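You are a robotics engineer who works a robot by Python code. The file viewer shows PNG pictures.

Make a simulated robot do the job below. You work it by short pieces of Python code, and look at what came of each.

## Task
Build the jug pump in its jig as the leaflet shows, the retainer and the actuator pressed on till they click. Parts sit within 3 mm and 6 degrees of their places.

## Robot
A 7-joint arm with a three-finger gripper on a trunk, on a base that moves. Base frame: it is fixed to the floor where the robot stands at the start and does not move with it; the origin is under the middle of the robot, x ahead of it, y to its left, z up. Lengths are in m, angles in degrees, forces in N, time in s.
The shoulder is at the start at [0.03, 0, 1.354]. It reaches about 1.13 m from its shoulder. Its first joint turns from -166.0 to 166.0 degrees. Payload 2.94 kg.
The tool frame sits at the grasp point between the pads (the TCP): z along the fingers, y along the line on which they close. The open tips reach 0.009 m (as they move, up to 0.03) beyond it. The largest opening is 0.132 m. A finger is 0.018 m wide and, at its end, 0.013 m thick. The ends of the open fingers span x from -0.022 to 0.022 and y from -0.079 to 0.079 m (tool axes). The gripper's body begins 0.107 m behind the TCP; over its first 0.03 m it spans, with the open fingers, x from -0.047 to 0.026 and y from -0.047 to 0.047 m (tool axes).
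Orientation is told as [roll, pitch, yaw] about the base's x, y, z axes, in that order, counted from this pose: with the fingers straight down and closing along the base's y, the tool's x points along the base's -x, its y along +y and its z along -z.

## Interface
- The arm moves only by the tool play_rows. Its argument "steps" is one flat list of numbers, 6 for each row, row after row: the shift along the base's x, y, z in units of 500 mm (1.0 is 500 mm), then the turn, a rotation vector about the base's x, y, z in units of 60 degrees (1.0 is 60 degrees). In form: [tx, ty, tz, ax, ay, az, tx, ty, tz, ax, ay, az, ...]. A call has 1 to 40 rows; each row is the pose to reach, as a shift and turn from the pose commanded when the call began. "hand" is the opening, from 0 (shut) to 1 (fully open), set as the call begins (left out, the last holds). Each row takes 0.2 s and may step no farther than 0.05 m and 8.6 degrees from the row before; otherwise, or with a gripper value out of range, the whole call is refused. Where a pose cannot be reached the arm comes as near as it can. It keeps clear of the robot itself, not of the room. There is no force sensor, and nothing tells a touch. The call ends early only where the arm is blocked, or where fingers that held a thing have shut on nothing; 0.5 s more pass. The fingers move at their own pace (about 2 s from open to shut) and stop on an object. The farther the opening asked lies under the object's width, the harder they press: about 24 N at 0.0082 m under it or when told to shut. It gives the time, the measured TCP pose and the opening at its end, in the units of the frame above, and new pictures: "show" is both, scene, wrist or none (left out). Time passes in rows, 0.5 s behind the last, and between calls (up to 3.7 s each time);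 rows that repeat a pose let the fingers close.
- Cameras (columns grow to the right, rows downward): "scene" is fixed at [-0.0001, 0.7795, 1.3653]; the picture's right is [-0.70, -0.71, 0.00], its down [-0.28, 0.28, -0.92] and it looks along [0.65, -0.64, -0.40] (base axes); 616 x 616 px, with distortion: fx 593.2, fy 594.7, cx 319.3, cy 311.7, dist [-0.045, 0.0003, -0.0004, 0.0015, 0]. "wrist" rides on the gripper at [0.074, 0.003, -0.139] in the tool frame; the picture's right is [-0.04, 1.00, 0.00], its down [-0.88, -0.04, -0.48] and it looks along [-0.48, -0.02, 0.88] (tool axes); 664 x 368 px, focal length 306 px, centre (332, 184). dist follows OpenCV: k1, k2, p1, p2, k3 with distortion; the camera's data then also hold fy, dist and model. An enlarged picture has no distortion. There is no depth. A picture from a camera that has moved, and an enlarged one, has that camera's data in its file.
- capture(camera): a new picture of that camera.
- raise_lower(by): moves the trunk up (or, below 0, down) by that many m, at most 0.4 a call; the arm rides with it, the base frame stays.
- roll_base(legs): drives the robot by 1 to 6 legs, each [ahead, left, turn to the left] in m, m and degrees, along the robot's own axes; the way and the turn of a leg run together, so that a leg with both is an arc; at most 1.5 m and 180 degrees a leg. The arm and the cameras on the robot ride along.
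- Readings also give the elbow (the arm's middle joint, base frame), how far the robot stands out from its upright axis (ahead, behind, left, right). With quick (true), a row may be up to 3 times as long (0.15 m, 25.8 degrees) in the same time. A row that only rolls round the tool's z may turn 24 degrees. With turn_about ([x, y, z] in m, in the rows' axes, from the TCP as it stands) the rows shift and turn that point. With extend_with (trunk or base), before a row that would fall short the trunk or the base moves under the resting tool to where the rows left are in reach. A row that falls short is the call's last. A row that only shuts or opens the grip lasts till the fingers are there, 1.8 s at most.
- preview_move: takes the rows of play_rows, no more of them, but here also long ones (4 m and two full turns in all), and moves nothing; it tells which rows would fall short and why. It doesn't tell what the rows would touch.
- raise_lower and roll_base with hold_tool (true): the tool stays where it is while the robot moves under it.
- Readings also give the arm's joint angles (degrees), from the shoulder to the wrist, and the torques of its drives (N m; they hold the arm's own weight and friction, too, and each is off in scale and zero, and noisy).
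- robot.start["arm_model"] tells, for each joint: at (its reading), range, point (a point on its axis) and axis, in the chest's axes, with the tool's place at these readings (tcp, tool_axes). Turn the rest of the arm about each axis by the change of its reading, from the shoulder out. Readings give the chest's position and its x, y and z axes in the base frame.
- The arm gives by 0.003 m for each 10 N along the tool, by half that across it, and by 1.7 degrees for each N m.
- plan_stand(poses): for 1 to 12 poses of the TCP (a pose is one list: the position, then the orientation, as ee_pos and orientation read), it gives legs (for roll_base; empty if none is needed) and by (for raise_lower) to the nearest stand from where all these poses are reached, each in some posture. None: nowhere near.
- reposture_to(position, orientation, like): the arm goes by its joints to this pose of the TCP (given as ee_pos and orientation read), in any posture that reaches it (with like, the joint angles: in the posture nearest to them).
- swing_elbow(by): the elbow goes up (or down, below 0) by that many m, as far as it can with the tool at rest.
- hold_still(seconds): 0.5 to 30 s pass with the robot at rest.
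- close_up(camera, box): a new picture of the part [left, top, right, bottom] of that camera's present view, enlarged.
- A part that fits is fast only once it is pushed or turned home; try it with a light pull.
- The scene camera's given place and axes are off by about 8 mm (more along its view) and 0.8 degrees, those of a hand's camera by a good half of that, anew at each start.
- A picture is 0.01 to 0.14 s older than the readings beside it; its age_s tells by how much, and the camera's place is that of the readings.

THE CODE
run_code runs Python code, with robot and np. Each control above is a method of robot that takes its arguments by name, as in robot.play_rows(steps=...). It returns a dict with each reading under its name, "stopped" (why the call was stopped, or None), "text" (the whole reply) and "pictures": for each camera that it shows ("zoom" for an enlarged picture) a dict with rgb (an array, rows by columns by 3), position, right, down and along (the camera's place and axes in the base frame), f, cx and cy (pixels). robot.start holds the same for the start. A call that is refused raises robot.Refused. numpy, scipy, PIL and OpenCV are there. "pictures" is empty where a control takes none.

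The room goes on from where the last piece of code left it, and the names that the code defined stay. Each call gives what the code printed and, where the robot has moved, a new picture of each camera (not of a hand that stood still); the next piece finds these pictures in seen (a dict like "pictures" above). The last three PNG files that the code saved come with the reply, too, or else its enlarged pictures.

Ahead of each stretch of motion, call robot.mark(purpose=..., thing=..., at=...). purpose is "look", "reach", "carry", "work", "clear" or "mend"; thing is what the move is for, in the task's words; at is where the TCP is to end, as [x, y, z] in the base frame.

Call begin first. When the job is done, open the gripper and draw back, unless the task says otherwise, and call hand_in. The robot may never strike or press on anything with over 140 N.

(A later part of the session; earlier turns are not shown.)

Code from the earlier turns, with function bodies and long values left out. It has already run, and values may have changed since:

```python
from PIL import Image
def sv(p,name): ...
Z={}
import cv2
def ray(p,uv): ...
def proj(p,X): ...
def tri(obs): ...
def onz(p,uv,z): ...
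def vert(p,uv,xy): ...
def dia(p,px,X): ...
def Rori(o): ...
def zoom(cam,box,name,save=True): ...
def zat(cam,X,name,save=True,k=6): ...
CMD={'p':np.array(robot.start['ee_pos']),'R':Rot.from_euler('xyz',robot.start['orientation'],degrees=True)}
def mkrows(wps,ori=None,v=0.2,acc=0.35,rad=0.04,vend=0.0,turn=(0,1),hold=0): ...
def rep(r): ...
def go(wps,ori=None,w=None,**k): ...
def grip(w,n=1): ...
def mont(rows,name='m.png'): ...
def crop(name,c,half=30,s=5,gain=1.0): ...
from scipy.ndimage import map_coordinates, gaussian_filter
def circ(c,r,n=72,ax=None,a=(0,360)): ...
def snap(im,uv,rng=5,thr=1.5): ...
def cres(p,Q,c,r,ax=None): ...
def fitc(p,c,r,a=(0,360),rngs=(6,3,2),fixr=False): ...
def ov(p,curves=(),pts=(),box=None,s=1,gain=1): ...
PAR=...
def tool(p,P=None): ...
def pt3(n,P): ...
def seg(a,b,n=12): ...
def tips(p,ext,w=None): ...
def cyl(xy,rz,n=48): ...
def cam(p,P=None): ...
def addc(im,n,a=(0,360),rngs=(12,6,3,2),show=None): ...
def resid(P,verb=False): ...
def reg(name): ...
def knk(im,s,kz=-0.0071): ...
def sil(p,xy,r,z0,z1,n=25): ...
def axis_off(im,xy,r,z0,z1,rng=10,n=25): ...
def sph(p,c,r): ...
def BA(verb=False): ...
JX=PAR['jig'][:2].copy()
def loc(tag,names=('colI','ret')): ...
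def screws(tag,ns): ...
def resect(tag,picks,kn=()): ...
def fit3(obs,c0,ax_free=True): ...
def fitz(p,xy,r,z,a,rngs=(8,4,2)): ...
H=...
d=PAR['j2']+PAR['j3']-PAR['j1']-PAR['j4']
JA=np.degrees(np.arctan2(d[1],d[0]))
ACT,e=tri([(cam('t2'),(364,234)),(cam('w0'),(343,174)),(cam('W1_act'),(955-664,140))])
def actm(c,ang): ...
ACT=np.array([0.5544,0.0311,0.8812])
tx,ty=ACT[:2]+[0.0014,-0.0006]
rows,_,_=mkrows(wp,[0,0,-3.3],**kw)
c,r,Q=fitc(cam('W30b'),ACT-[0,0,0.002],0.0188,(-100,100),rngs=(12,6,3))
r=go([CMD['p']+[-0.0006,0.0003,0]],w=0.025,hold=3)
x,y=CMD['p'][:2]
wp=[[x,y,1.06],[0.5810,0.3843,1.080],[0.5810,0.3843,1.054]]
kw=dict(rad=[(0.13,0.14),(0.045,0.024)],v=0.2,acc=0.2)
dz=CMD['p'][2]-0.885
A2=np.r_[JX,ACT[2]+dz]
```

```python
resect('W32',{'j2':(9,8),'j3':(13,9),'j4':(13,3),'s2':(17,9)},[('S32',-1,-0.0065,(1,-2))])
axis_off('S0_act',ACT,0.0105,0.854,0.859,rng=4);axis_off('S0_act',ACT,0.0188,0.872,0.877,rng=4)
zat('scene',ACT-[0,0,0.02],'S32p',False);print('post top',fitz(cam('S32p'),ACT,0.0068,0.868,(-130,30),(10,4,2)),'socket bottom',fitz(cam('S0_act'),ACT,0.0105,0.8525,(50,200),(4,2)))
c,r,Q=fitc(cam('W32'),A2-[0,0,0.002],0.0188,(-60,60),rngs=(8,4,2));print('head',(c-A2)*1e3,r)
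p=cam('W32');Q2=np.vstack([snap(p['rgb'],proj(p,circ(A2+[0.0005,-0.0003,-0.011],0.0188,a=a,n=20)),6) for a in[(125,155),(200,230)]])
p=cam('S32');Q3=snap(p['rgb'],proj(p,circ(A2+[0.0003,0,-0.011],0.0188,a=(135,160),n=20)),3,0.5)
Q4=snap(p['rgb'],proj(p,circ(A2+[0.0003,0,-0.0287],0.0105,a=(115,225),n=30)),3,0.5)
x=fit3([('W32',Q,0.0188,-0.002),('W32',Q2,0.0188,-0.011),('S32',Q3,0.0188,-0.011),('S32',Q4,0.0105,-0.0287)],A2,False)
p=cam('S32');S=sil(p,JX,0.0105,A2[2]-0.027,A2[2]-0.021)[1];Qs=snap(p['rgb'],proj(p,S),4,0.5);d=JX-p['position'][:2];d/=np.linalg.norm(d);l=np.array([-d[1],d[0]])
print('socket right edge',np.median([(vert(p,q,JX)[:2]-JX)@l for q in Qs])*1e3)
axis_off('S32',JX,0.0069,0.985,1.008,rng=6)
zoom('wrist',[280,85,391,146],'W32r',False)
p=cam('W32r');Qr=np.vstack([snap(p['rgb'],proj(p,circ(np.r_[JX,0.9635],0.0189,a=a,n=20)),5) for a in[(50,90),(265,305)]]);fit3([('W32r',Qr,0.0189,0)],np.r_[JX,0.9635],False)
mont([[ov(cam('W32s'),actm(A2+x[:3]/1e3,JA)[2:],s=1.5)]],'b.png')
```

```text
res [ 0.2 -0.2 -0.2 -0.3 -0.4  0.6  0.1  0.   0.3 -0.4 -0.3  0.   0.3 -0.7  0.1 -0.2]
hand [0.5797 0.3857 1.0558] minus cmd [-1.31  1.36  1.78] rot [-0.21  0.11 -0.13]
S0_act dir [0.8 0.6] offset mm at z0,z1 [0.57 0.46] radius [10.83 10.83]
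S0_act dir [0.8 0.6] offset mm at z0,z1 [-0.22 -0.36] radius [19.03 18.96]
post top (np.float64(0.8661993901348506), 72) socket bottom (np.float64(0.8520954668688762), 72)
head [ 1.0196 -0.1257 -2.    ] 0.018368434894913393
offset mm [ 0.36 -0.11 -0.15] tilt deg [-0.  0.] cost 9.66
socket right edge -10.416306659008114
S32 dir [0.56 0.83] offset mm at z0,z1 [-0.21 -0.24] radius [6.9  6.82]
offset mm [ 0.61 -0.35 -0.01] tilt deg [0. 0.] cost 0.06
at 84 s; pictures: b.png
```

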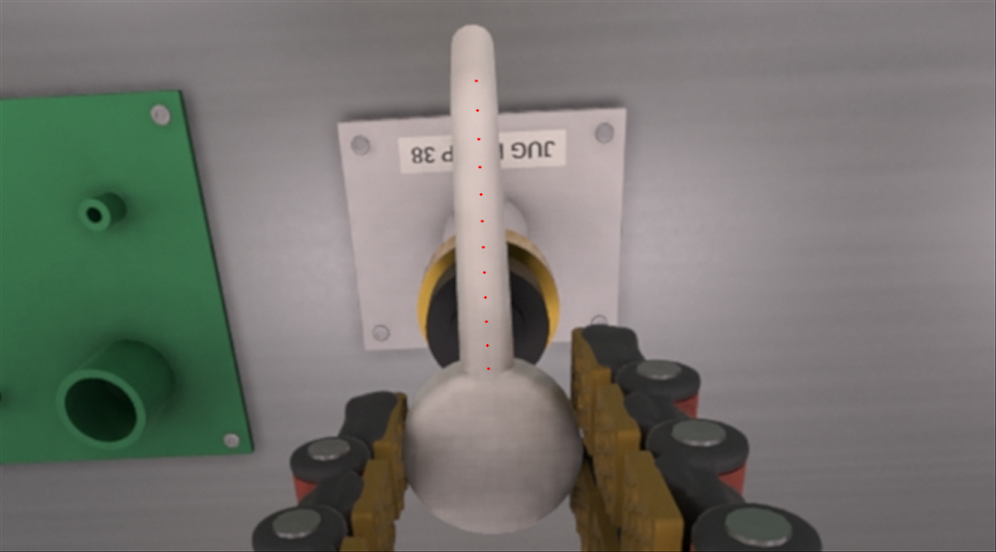

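```python
def onplane(p,uv,c,ang):
    u=np.array([np.cos(np.radians(ang)),np.sin(np.radians(ang)),0]);n=np.array([-u[1],u[0],0]);o,d=ray(p,uv);X=o+d*((c-o)@n)/(d@n);return np.array([(X-c)@u,X[2]-c[2]])*1e3
p0=cam('S0_act');p1=cam('S32')
def rect(p,c,ang,s=12):
    u=np.array([np.cos(np.radians(ang)),np.sin(np.radians(ang)),0])
    a,b=np.meshgrid(np.arange(-35*s,90*s)/s/1e3,-np.arange(-15*s,45*s)/s/1e3)
    uv=proj(p,(c+a[...,None]*u+b[...,None]*np.array([0,0,1.])).reshape(-1,3)).reshape(a.shape+(2,)).astype(np.float32)
    im=cv2.remap(p['rgb'],uv[...,0],uv[...,1],cv2.INTER_CUBIC)
    for k in range(5,125,10): im[::3,k*s]=(255,0,0)
    for k in range(5,60,10): im[k*s,::3]=(255,0,0)
    return im
mont([[rect(p0,ACT,JA)],[rect(p1,A2+[0.0003,-0.0001,0],JA)]],'a.png')
S=sil(p1,JX,0.019,A2[2]-0.0095,A2[2]-0.003)[1];Qs=snap(p1['rgb'],proj(p1,S),4,0.5);print('head right edge',np.round([(vert(p1,q,JX)[:2]-JX)@l*1e3 for q in Qs],2))
S=sil(p1,JX,0.0105,A2[2]-0.028,A2[2]-0.024)[1];Qs=snap(p1['rgb'],proj(p1,S),4,0.5);print('socket right edge',np.round([(vert(p1,q,JX)[:2]-JX)@l*1e3 for q in Qs],2))
```

```text
head right edge [-19.02 -19.02 -19.02 -19.02 -19.02 -19.07 -19.07 -19.07 -19.07 -19.07 -19.07 -19.07 -19.07 -19.07 -19.07 -19.07 -19.07 -19.07 -19.07 -19.07 -19.07
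 -19.07 -19.12 -19.12 -19.12]
socket right edge [-10.2  -10.25 -10.25 -10.31 -10.31 -10.31 -10.31 -10.31 -10.31 -10.36 -10.31 -10.31 -10.25 -10.25 -10.31 -10.36 -10.36 -10.36 -10.36 -10.36 -10.36
 -10.42 -10.42 -10.47 -10.47]
at 84 s; pictures: a.png
```

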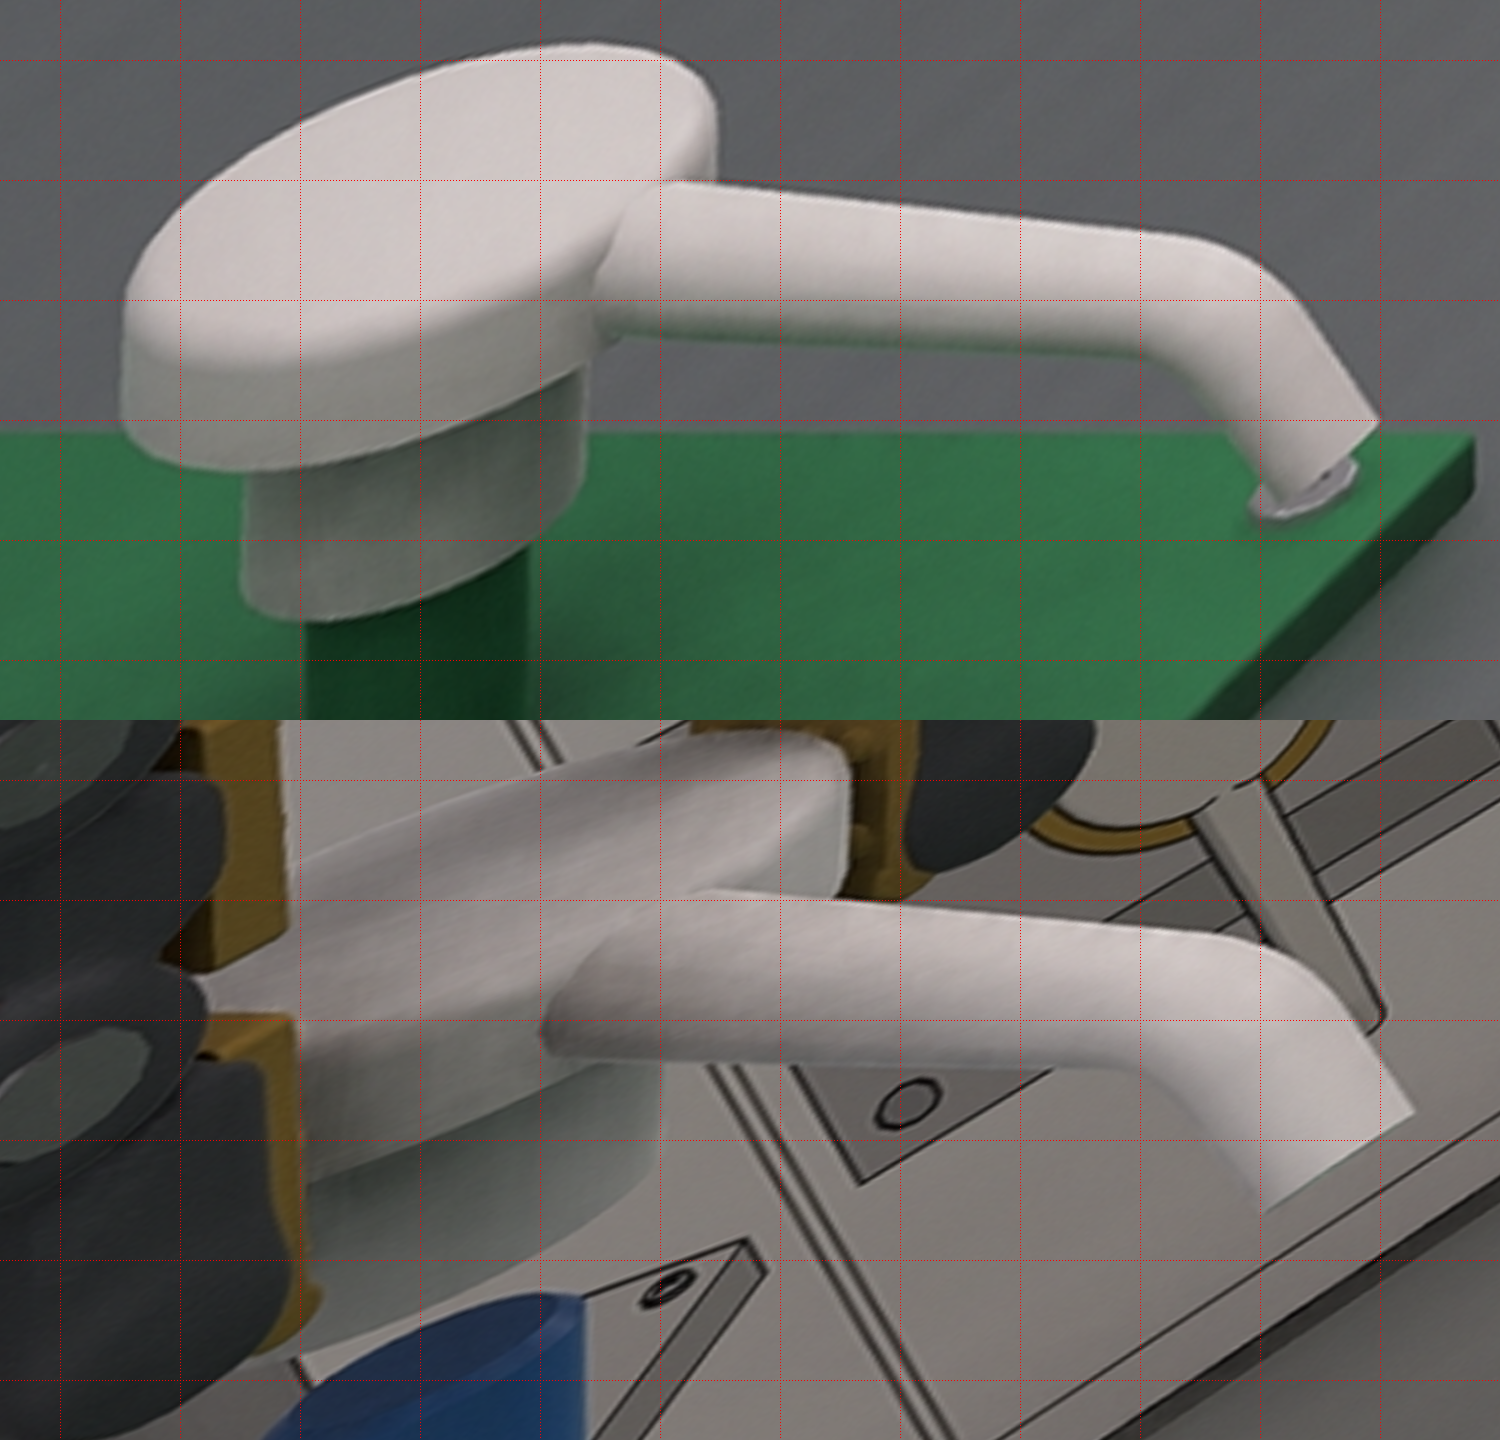

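```python
go([[0.5816,0.3840,1.047]],[0,2.4,-3.3],v=0.02,acc=0.05)
zoom('wrist',[255,120,425,214],'W33',False);reg('W33');zat('scene',np.r_[JX,1.02],'S33',False)
dz=CMD['p'][2]-0.885;A2=np.r_[JX,ACT[2]+dz];p1=cam('S33')
def edges(p1,A2):
    for nm,r,z0,z1 in[('head',0.019,-0.0095,-0.003),('socket',0.0108,-0.028,-0.024)]:
        S=sil(p1,JX,r,A2[2]+z0,A2[2]+z1)[1];Qs=snap(p1['rgb'],proj(p1,S),5,0.5);e=np.array([(vert(p1,q,JX)[:2]-JX)@l*1e3 for q in Qs])+r*1e3;print(nm,'centre',np.median(e).round(2),e.std().round(2))
edges(p1,A2);axis_off('S33',JX,0.0069,0.985,1.005,rng=6)
mont([[ov(p1,[cyl(JX,[(0.0069,1.011)])]+actm(A2,JA),box=[150,130,506,476],s=2.5,gain=1.2)]],'a.png')
c,r,Q=fitc(cam('W33'),A2-[0,0,0.002],0.0188,(-60,60),rngs=(8,4,2),fixr=True);print('head',(c-A2)*1e3,r)
zoom('wrist',[280,85,391,146],'W33r',False)
p=cam('W33r');Qr=np.vstack([snap(p['rgb'],proj(p,circ(np.r_[JX,0.9635],0.0189,a=a,n=20)),8) for a in[(60,90),(265,295)]]);fit3([('W33r',Qr,0.0189,0)],np.r_[JX,0.9635],False)
```

```text
t 84.9 ee [0.5821, 0.3853, 1.0494] ori [-0.3, 2.2, -3.3] w 0.0367 stopped None | cmd [0.5816 0.384  1.047 ] tq [0.5, -36.37, -22.31, -9.6, 0.05, 0.05, -0.01] q [-34.4, 38.7, 24.4, 73.4, 1.7, 45.0, 36.6]
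head centre -0.77 0.03
socket centre -0.67 0.05
S33 dir [0.56 0.83] offset mm at z0,z1 [-0.22 -0.23] radius [6.89 6.82]
head [ 0.5582 -0.3453 -2.    ] 0.0188
offset mm [ 0.89  0.45 -0.44] tilt deg [-0. -0.] cost 0.1
at 85 s; pictures: scene, wrist, a.png
```

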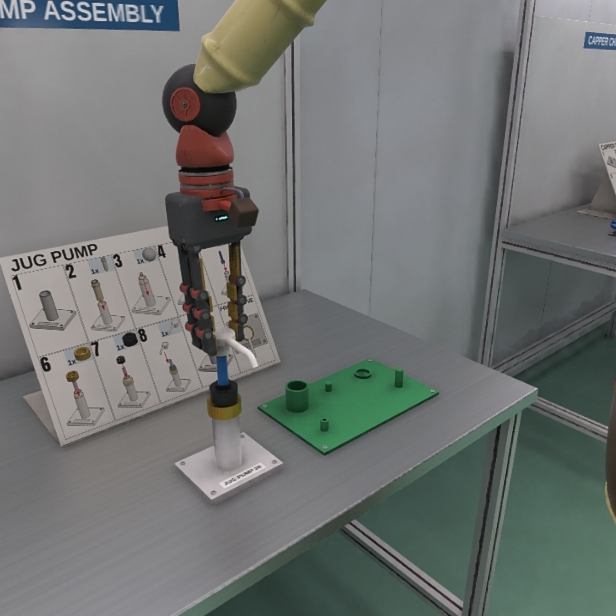

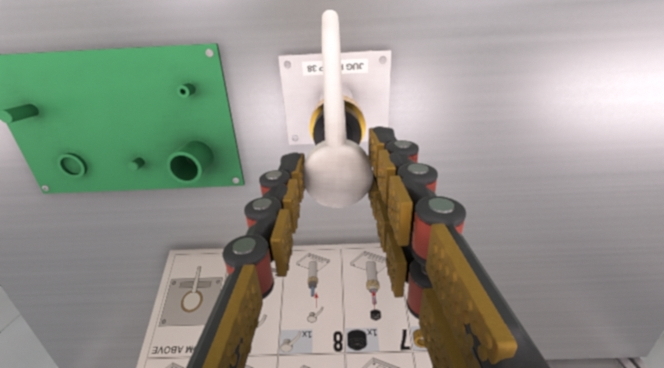

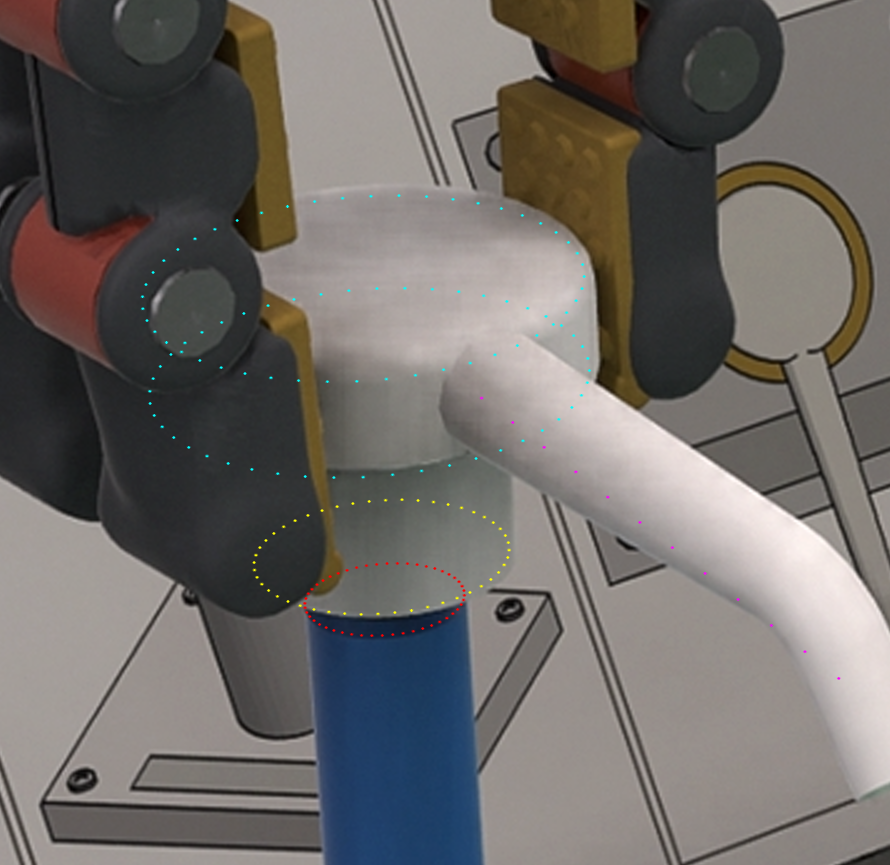

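```python
robot.mark(purpose='work',thing='actuator',at=[0.581,0.386,1.005])
go([[0.5817,0.3845,1.0458],[0.5819,0.3845,1.006]],rad=0.001,v=0.02,acc=0.05)
def chk(tag):
    zoom('wrist',[255,120,425,214],'W'+tag,False);reg('W'+tag);zat('scene',np.r_[JX,0.99],'S'+tag,False)
    A2=np.r_[JX,ACT[2]+CMD['p'][2]-0.885]
    mont([[ov(cam('S'+tag),[cyl(JX,[(0.0114,0.9694),(0.0232,0.9447)])]+actm(A2,JA),box=[130,110,546,536],s=2.2,gain=1.2)]],'a.png')
    mont([[ov(cam('W33')),ov(cam('W'+tag))]],'b.png')
chk('34')
```

```text
t 87.6 ee [0.5834, 0.3869, 1.0191] ori [0.0, 1.9, -3.3] w 0.0364 stopped None | cmd [0.5819 0.3845 1.006 ] tq [-0.72, -22.24, -12.2, -4.62, 0.06, -1.17, 0.02] q [-34.5, 42.1, 24.8, 71.3, 1.7, 43.3, 36.6]
at 88 s; pictures: scene, wrist, a.png, b.png
```

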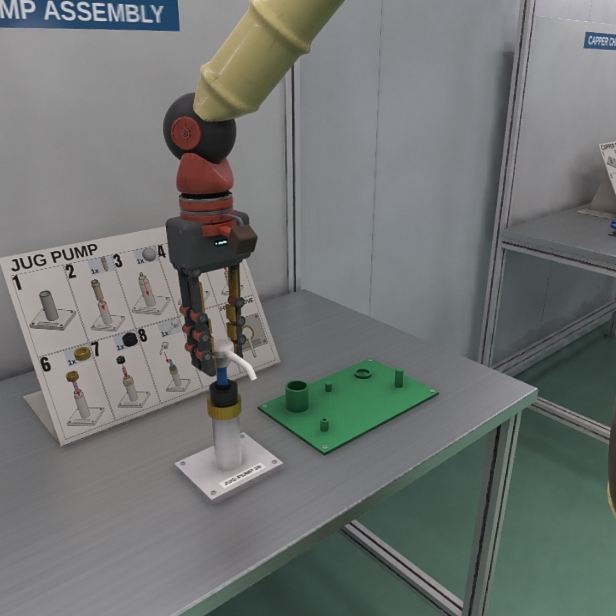

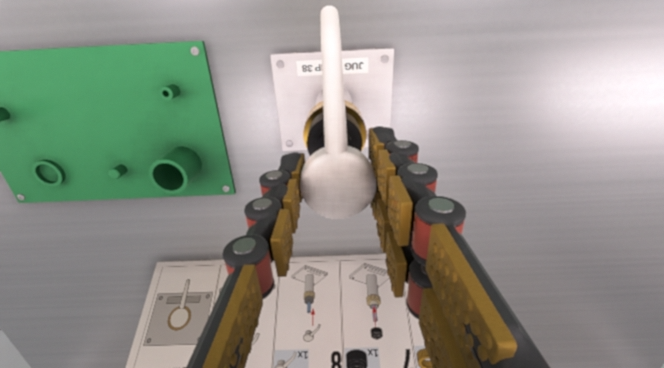

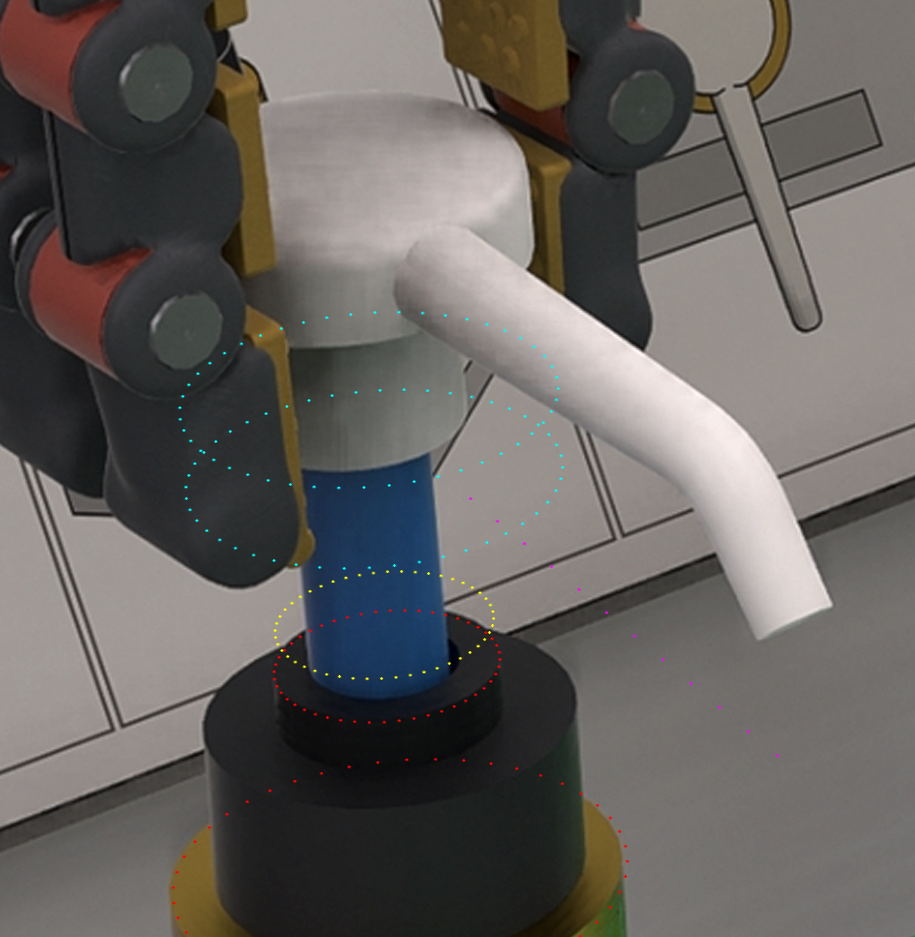

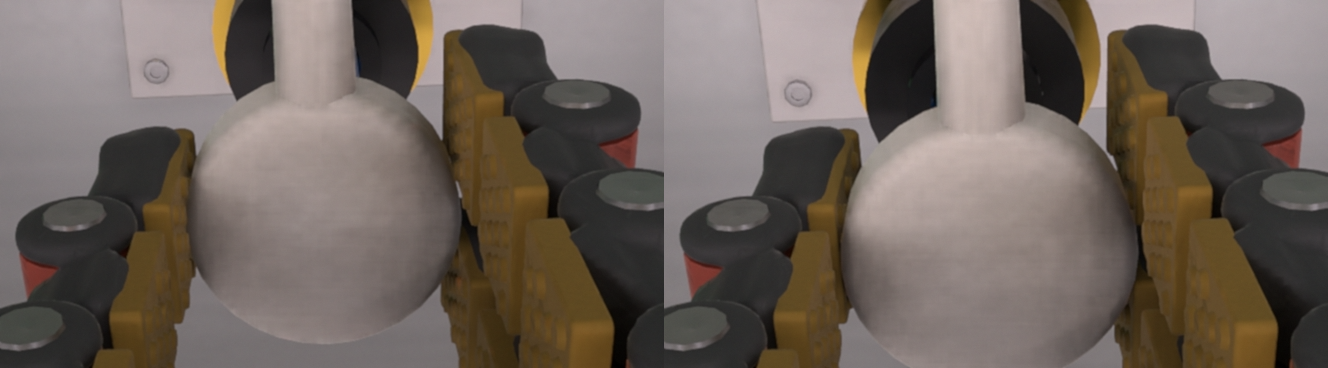

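```python
print('socket bottom',fitz(cam('S34'),JX+[0.001,0.0003],0.0108,0.998,(110,215),(5,3,2)))
axis_off('S34',JX,0.0069,0.975,0.99,rng=6)
go([[0.5813,0.3844,1.0220]],v=0.02,acc=0.06)
chk('35')
mont([[ov(cam(n),[cyl(JX,[(0.0114,0.9694),(0.0232,0.9447),(0.0108,0.998)])],box=[180,110,486,560],s=2.2,gain=1.3) for n in('S34','S35')]],'a.png')
```

```text
socket bottom (np.float64(0.997567054292258), 69)
S34 dir [0.56 0.83] offset mm at z0,z1 [0.96 0.56] radius [7.02 6.32]
t 89.1 ee [0.5803, 0.3856, 1.0234] ori [0.0, 2.1, -3.5] w 0.0364 stopped None | cmd [0.5813 0.3844 1.022 ] tq [0.09, -37.26, -22.04, -8.93, -0.17, 0.59, -0.03] q [-34.4, 40.4, 25.3, 72.8, 2.0, 42.7, 36.4]
at 89 s; pictures: scene, wrist, b.png, a.png
```

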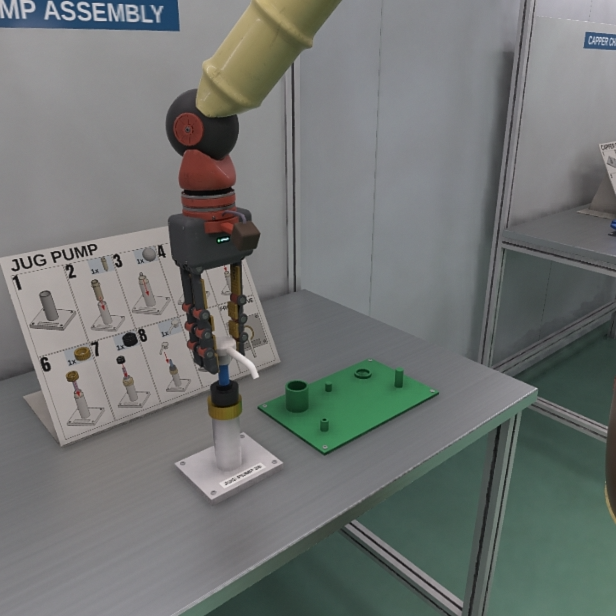

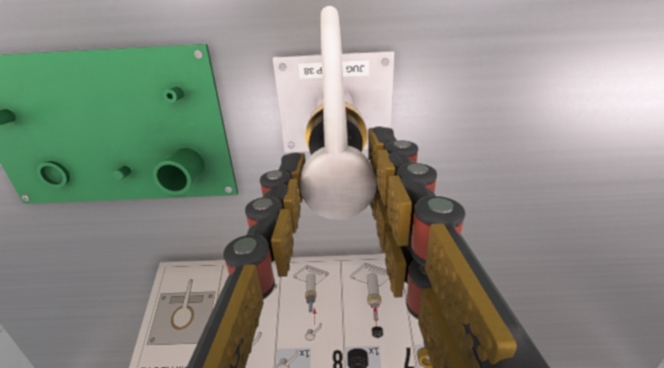

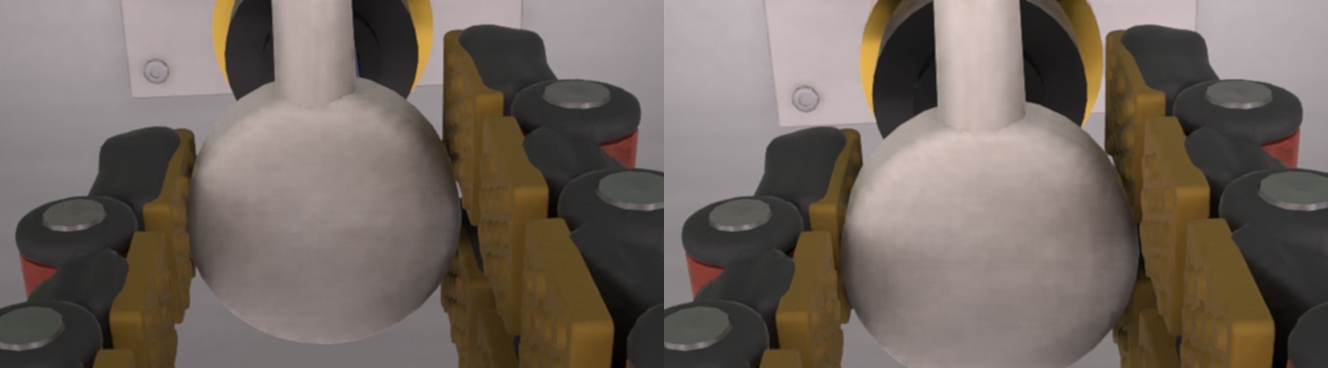

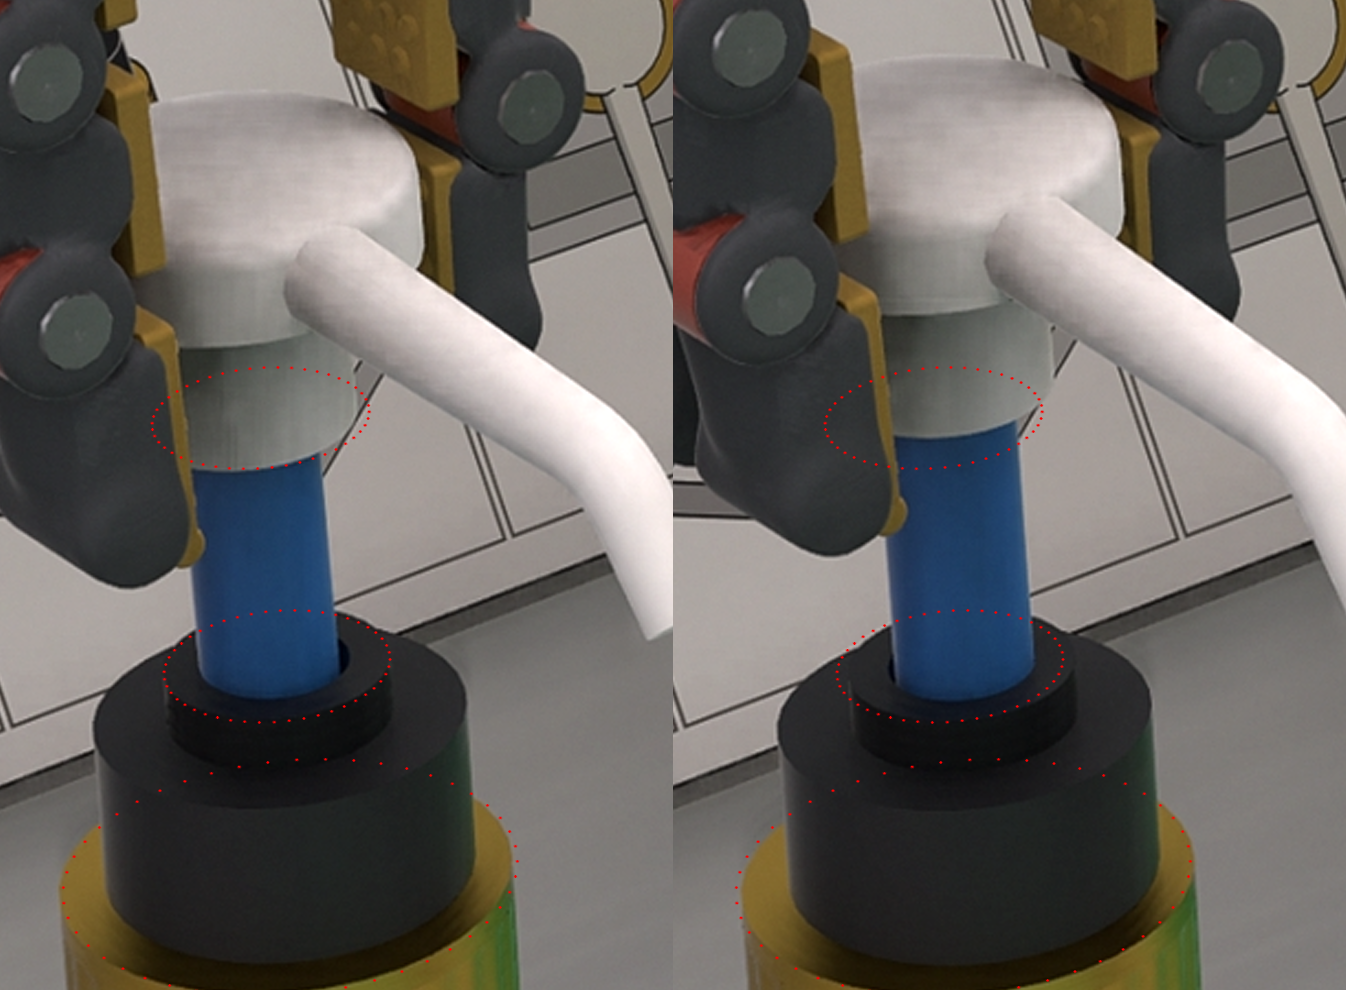

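```python
def strip(n,z0,z1):
    p=cam(n);l_,m=axis_off(n,JX,0.0069,0.973,0.981,rng=9);c=JX+l_*m.mean()/1e3
    a,z=np.meshgrid(np.radians(np.linspace(146-50,146+50,60)),np.arange(z1,z0,-0.0002))
    uv=proj(p,np.c_[c[0]+0.0069*np.cos(a).ravel(),c[1]+0.0069*np.sin(a).ravel(),z.ravel()]).reshape(a.shape+(2,)).astype(np.float32)
    g=cv2.remap(p['rgb'].astype(np.float32)[...,1:].sum(-1),uv[...,0],uv[...,1],cv2.INTER_LINEAR);g=np.log(g)
    g=gaussian_filter(g,2)-gaussian_filter(g,10);g-=g.mean(0);return g
G=[strip(n,0.972,0.996) for n in('S30j','S33','S34','S35')]
im=np.hstack([np.clip(128+g*6000,0,255) for g in G]).astype(np.uint8);Image.fromarray(cv2.resize(im,None,fx=5,fy=5)).save('a.png')
for i,j in[(0,1),(1,2),(1,3),(2,3)]:
    print(i,j,[(s*0.2,round(np.corrcoef(G[i][max(s,0):len(G[i])+min(s,0)].ravel(),G[j][max(-s,0):len(G[j])-max(s,0)].ravel())[0,1],2)) for s in range(-15,36,5)])
```

```text
S30j dir [0.56 0.83] offset mm at z0,z1 [-0.16 -0.18] radius [7.02 6.88]
S33 dir [0.56 0.83] offset mm at z0,z1 [-0.17 -0.18] radius [7.04 6.87]
S34 dir [0.56 0.83] offset mm at z0,z1 [0.81 1.  ] radius [7.02 6.89]
S35 dir [0.56 0.83] offset mm at z0,z1 [-1.48 -1.41] radius [6.99 6.92]
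0 1 [(-3.0, np.float64(-0.23)), (-2.0, np.float64(-0.21)), (-1.0, np.float64(0.25)), (0.0, np.float64(0.73)), (1.0, np.float64(0.4)), (2.0, np.float64(-0.04)), (3.0, np.float64(-0.05)), (4.0, np.float64(0.08)), (5.0, np.float64(-0.0)), (6.0, np.float64(-0.11)), (7.0, np.float64(-0.08))]
1 2 [(-3.0, np.float64(0.1)), (-2.0, np.float64(0.26)), (-1.0, np.float64(0.38)), (0.0, np.float64(0.12)), (1.0, np.float64(0.01)), (2.0, np.float64(-0.02)), (3.0, np.float64(-0.02)), (4.0, np.float64(-0.03)), (5.0, np.float64(-0.03)), (6.0, np.float64(-0.05)), (7.0, np.float64(-0.05))]
1 3 [(-3.0, np.float64(0.03)), (-2.0, np.float64(0.04)), (-1.0, np.float64(0.23)), (0.0, np.float64(0.33)), (1.0, np.float64(0.08)), (2.0, np.float64(-0.0)), (3.0, np.float64(-0.01)), (4.0, np.float64(-0.09)), (5.0, np.float64(-0.15)), (6.0, np.float64(-0.07)), (7.0, np.float64(0.01))]
2 3 [(-3.0, np.float64(-0.15)), (-2.0, np.float64(-0.01)), (-1.0, np.float64(-0.02)), (0.0, np.float64(-0.05)), (1.0, np.float64(0.38)), (2.0, np.float64(0.29)), (3.0, np.float64(0.1)), (4.0, np.float64(-0.09)), (5.0, np.float64(-0.12)), (6.0, np.float64(-0.06)), (7.0, np.float64(-0.06))]
at 89 s; pictures: a.png
```

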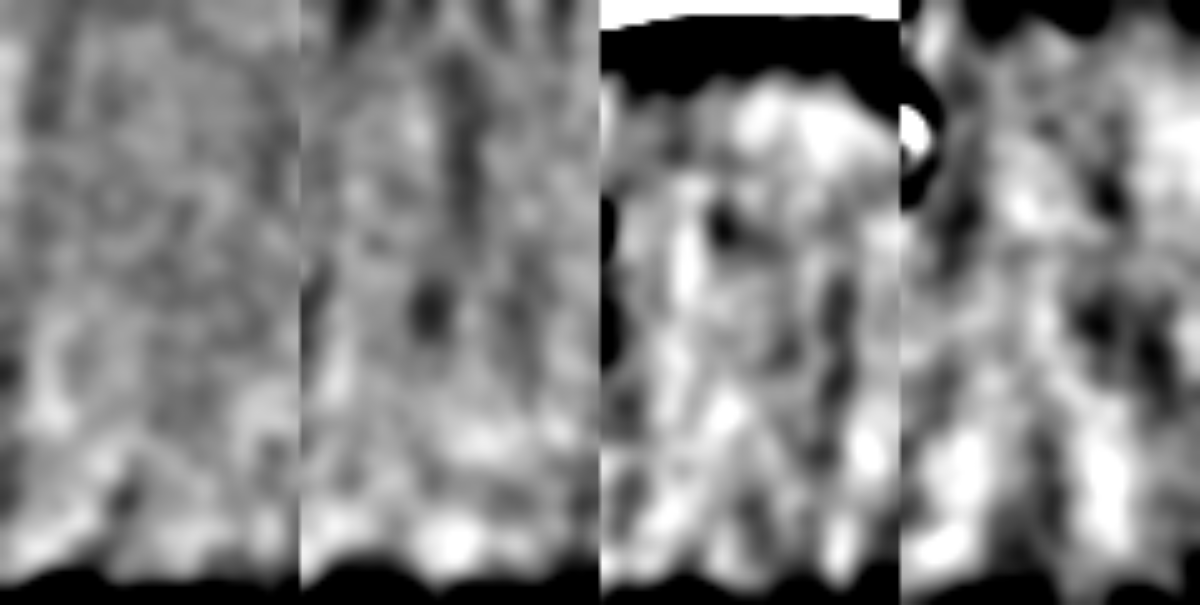

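```python
go([[0.5822,0.3853,1.025],[0.5822,0.3853,1.0355]],rad=0.002,v=0.02,acc=0.06)
chk('36')
mont([[ov(cam(n),[cyl(JX,[(0.0114,0.9694),(0.0232,0.9447)]),cyl(JX,[(0.0069,1.011)])],box=[180,60,486,590],s=2.0,gain=1.3) for n in('S35','S36')]],'a.png')
```

```text
t 90.6 ee [0.5812, 0.3857, 1.0357] ori [-0.2, 2.2, -3.4] w 0.0364 stopped None | cmd [0.5822 0.3853 1.0355] tq [-0.11, -37.64, -22.9, -9.78, -0.02, 0.14, 0.03] q [-34.5, 39.8, 24.7, 72.8, 1.7, 44.3, 36.7]
at 91 s; pictures: scene, wrist, b.png, a.png
```

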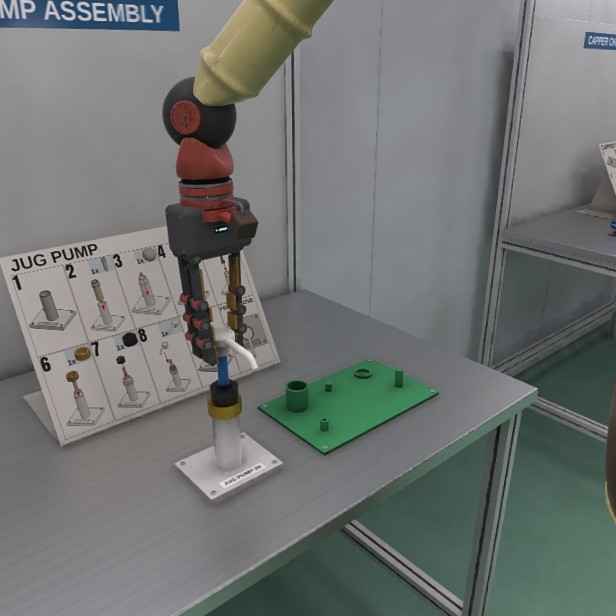

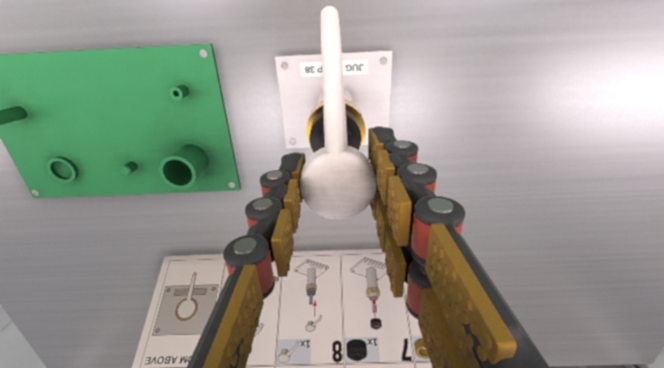

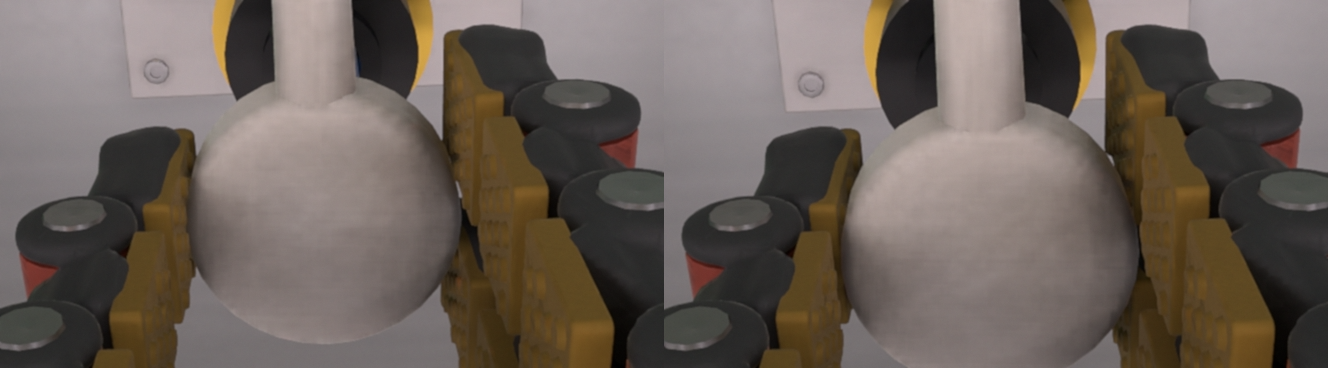

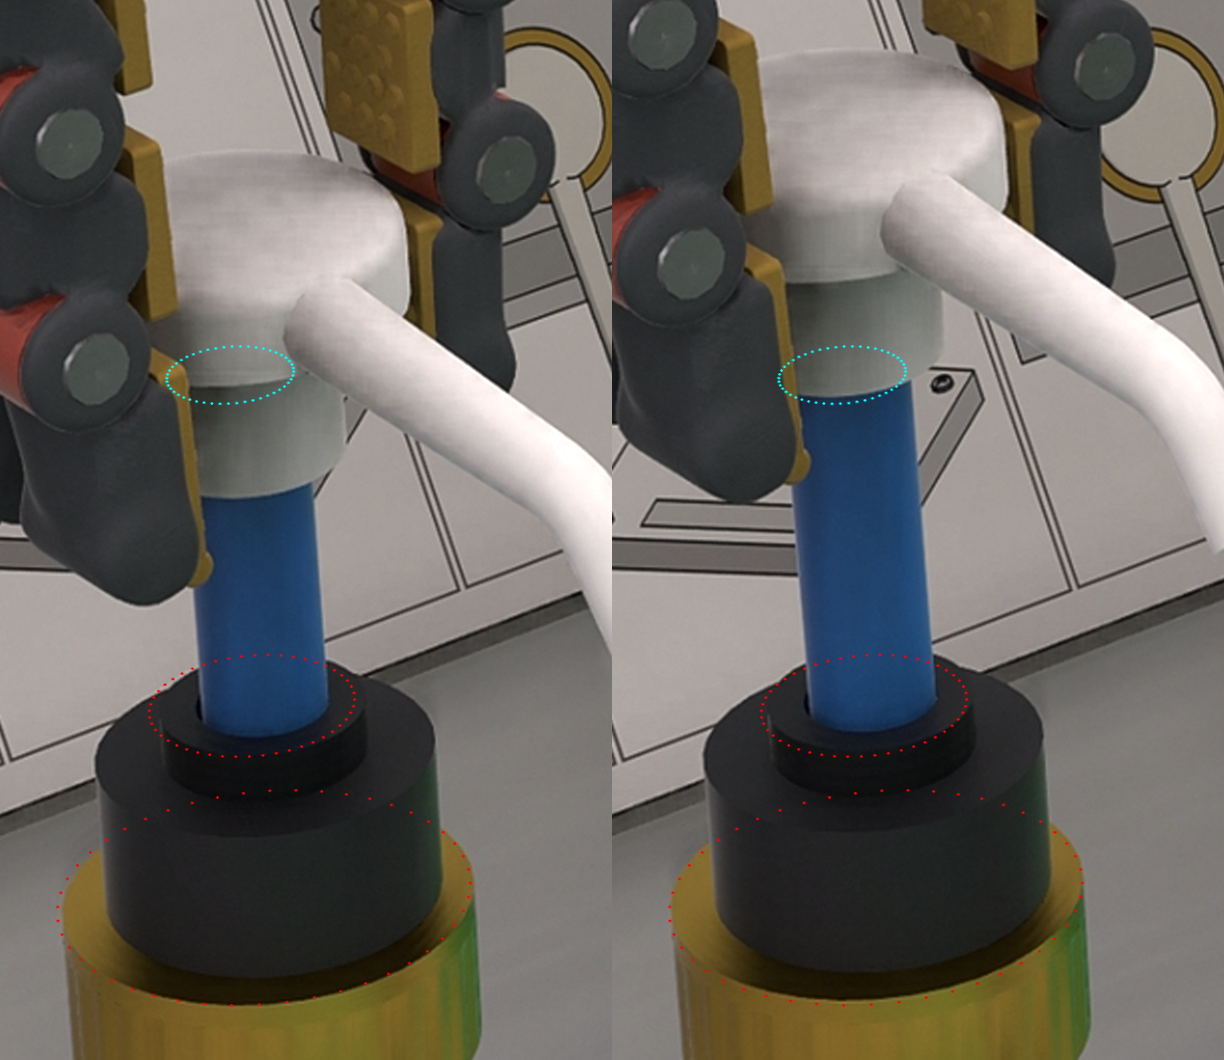

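```python
ims=[]
for n in('S33','S36'):
    p=cam(n);u,v=proj(p,np.r_[JX,1.011])[0];ims.append(ov(p,box=[u-60,v-45,u+70,v+55],s=5.5,gain=1.6))
    print(n,'socket bottom',fitz(p,JX+[-0.0003,-0.0005],0.0108,1.0142,(120,215),(5,3,2)))
mont([ims],'a.png')
for n in('S30j','S35','S36'):
    c,r,Q=fitc(cam(n),np.r_[JX,0.9447],0.0232,(70,220),rngs=(5,3,2),fixr=True);print(n,(c[:2]-JX)*1e3,fitz(cam(n),JX,0.0232,0.9447,(110,180),(5,3,2)))
```

```text
S33 socket bottom (np.float64(1.0146516399323229), 68)
S36 socket bottom (np.float64(1.0138898272941883), 69)
S30j [0.7509 0.1078] (np.float64(0.9450352206980065), 72)
S35 [-0.2956 -0.3212] (np.float64(0.9446670453482673), 72)
S36 [ 0.8452 -0.6441] (np.float64(0.9453561657670123), 72)
at 91 s; pictures: a.png
```

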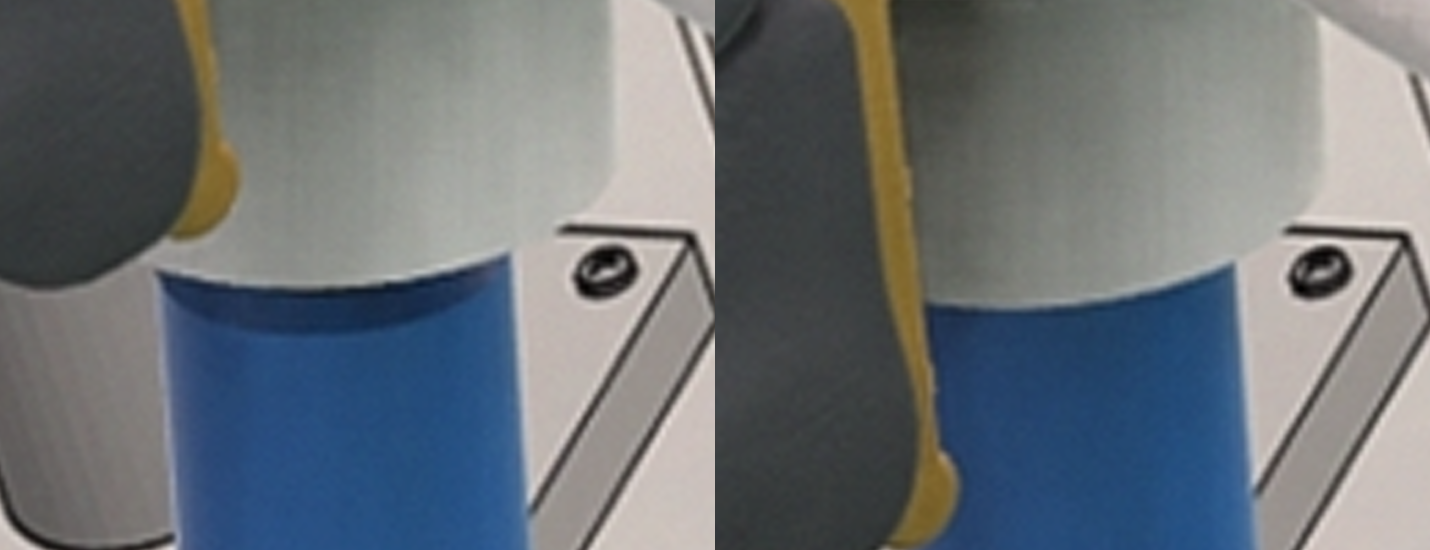

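```python
go([[0.5822,0.3857,1.0385]],v=0.02,acc=0.06)
chk('37')
mont([[ov(cam(n),[cyl(JX,[(0.0114,0.9694),(0.0232,0.9447)]),cyl(JX,[(0.0069,1.011)])],box=[180,60,486,590],s=2.0,gain=1.3) for n in('S36','S37')]],'a.png')
zoom('wrist',[255,0,425,215],'W37s',False)
A2=np.r_[JX,1.046];mont([[ov(cam('W37s'),actm(A2,JA),s=1.5)]],'b.png')
```

```text
t 91.4 ee [0.5817, 0.3863, 1.0397] ori [-0.2, 2.2, -3.4] w 0.0364 stopped None | cmd [0.5822 0.3857 1.0385] tq [-0.15, -36.83, -22.87, -9.98, -0.01, 0.1, -0.04] q [-34.5, 39.6, 24.6, 72.9, 1.7, 44.5, 36.7]
at 91 s; pictures: scene, wrist, a.png, b.png
```

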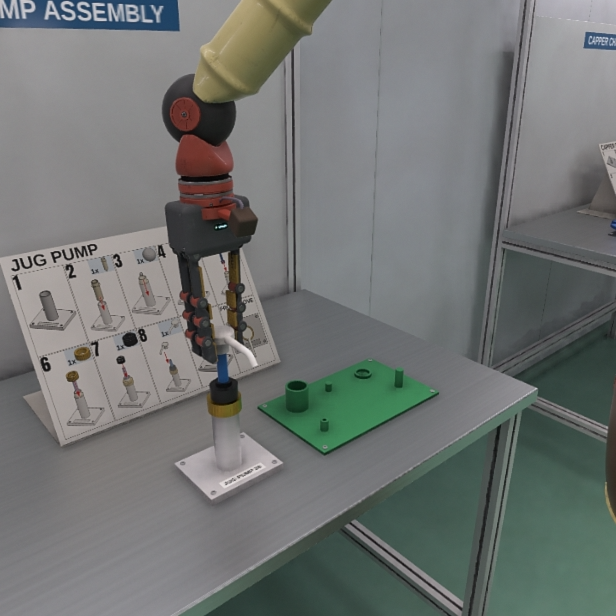

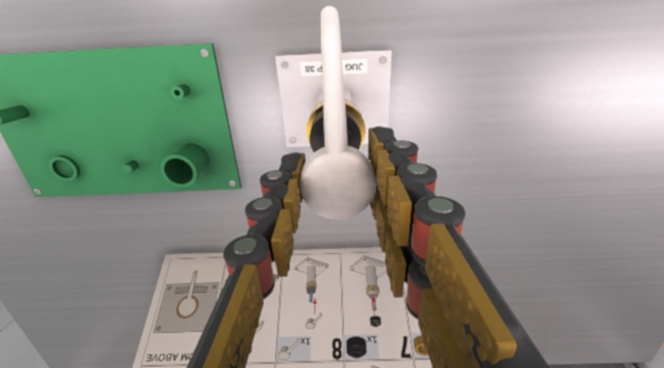

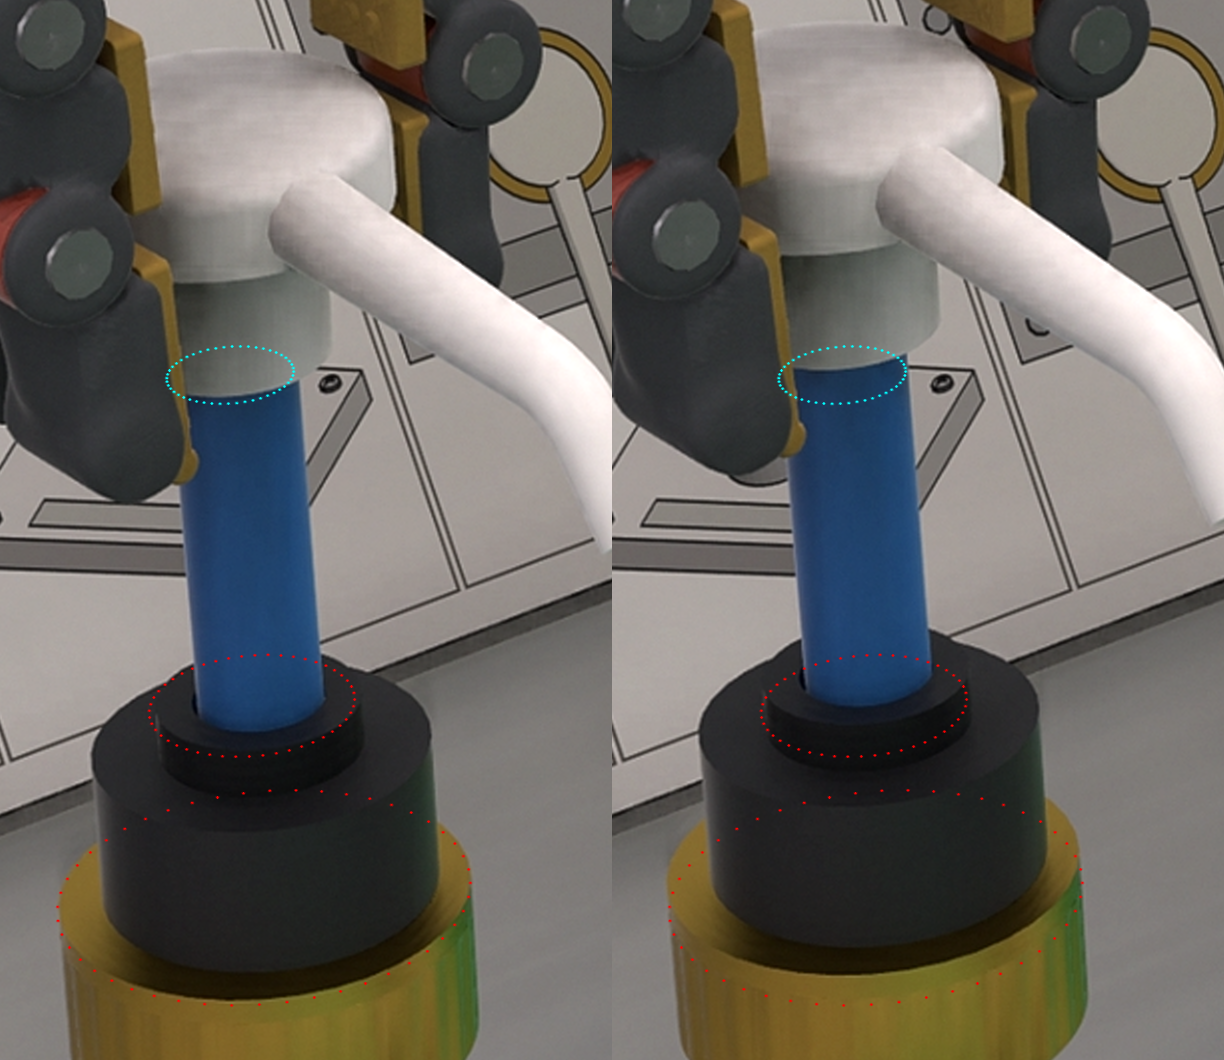

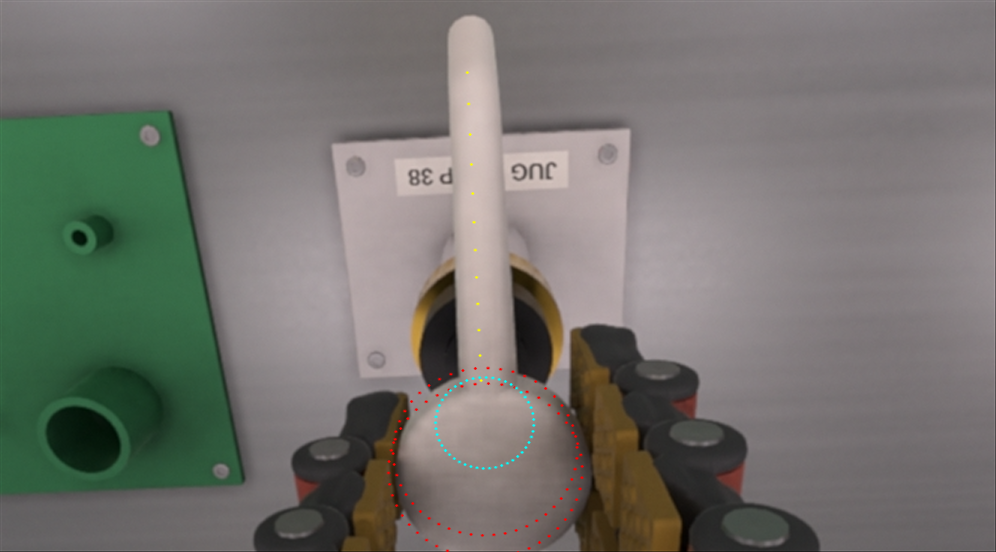

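```python
go([[0.5820,0.3857,1.0177]],v=0.022,acc=0.06)
robot.mark(purpose='clear',thing='actuator',at=[0.53,0.34,1.16])
grip(0.062)
chk('38')
print('socket bottom',fitz(cam('S38'),JX,0.0108,0.9976,(120,215),(5,3,2)),'collar',fitz(cam('S38'),JX,0.0232,0.9447,(110,180),(5,3,2)))
mont([[ov(cam(n),[cyl(JX,[(0.0114,0.9694),(0.0232,0.9447),(0.0108,0.9976)])],box=[130,60,546,590],s=2.0,gain=1.3) for n in('S38',)]],'a.png')
zoom('wrist',[255,0,425,225],'W38s',False)
A2=np.r_[JX,1.0265];mont([[ov(cam('W38s'),actm(A2,JA),s=1.5)]],'b.png')
```

```text
t 92.9 ee [0.5804, 0.3866, 1.0188] ori [-0.2, 2.2, -3.4] w 0.0364 stopped None | cmd [0.582  0.3857 1.0177] tq [-0.08, -37.89, -22.19, -9.1, 0.08, -0.01, -0.07] q [-34.5, 41.1, 25.2, 72.3, 1.7, 43.0, 36.7]
t 94.1 ee [0.5806, 0.3865, 1.0186] ori [-0.3, 2.2, -3.4] w 0.0623 stopped None | cmd [0.582  0.3857 1.0177] tq [-0.01, -37.15, -22.49, -9.12, 0.11, 0.03, -0.05] q [-34.5, 41.2, 25.1, 72.1, 1.7, 43.1, 36.7]
socket bottom (np.float64(0.9975782085005351), 64) collar (np.float64(0.9445862365405494), 72)
at 94 s; pictures: scene, wrist, a.png, b.png
```

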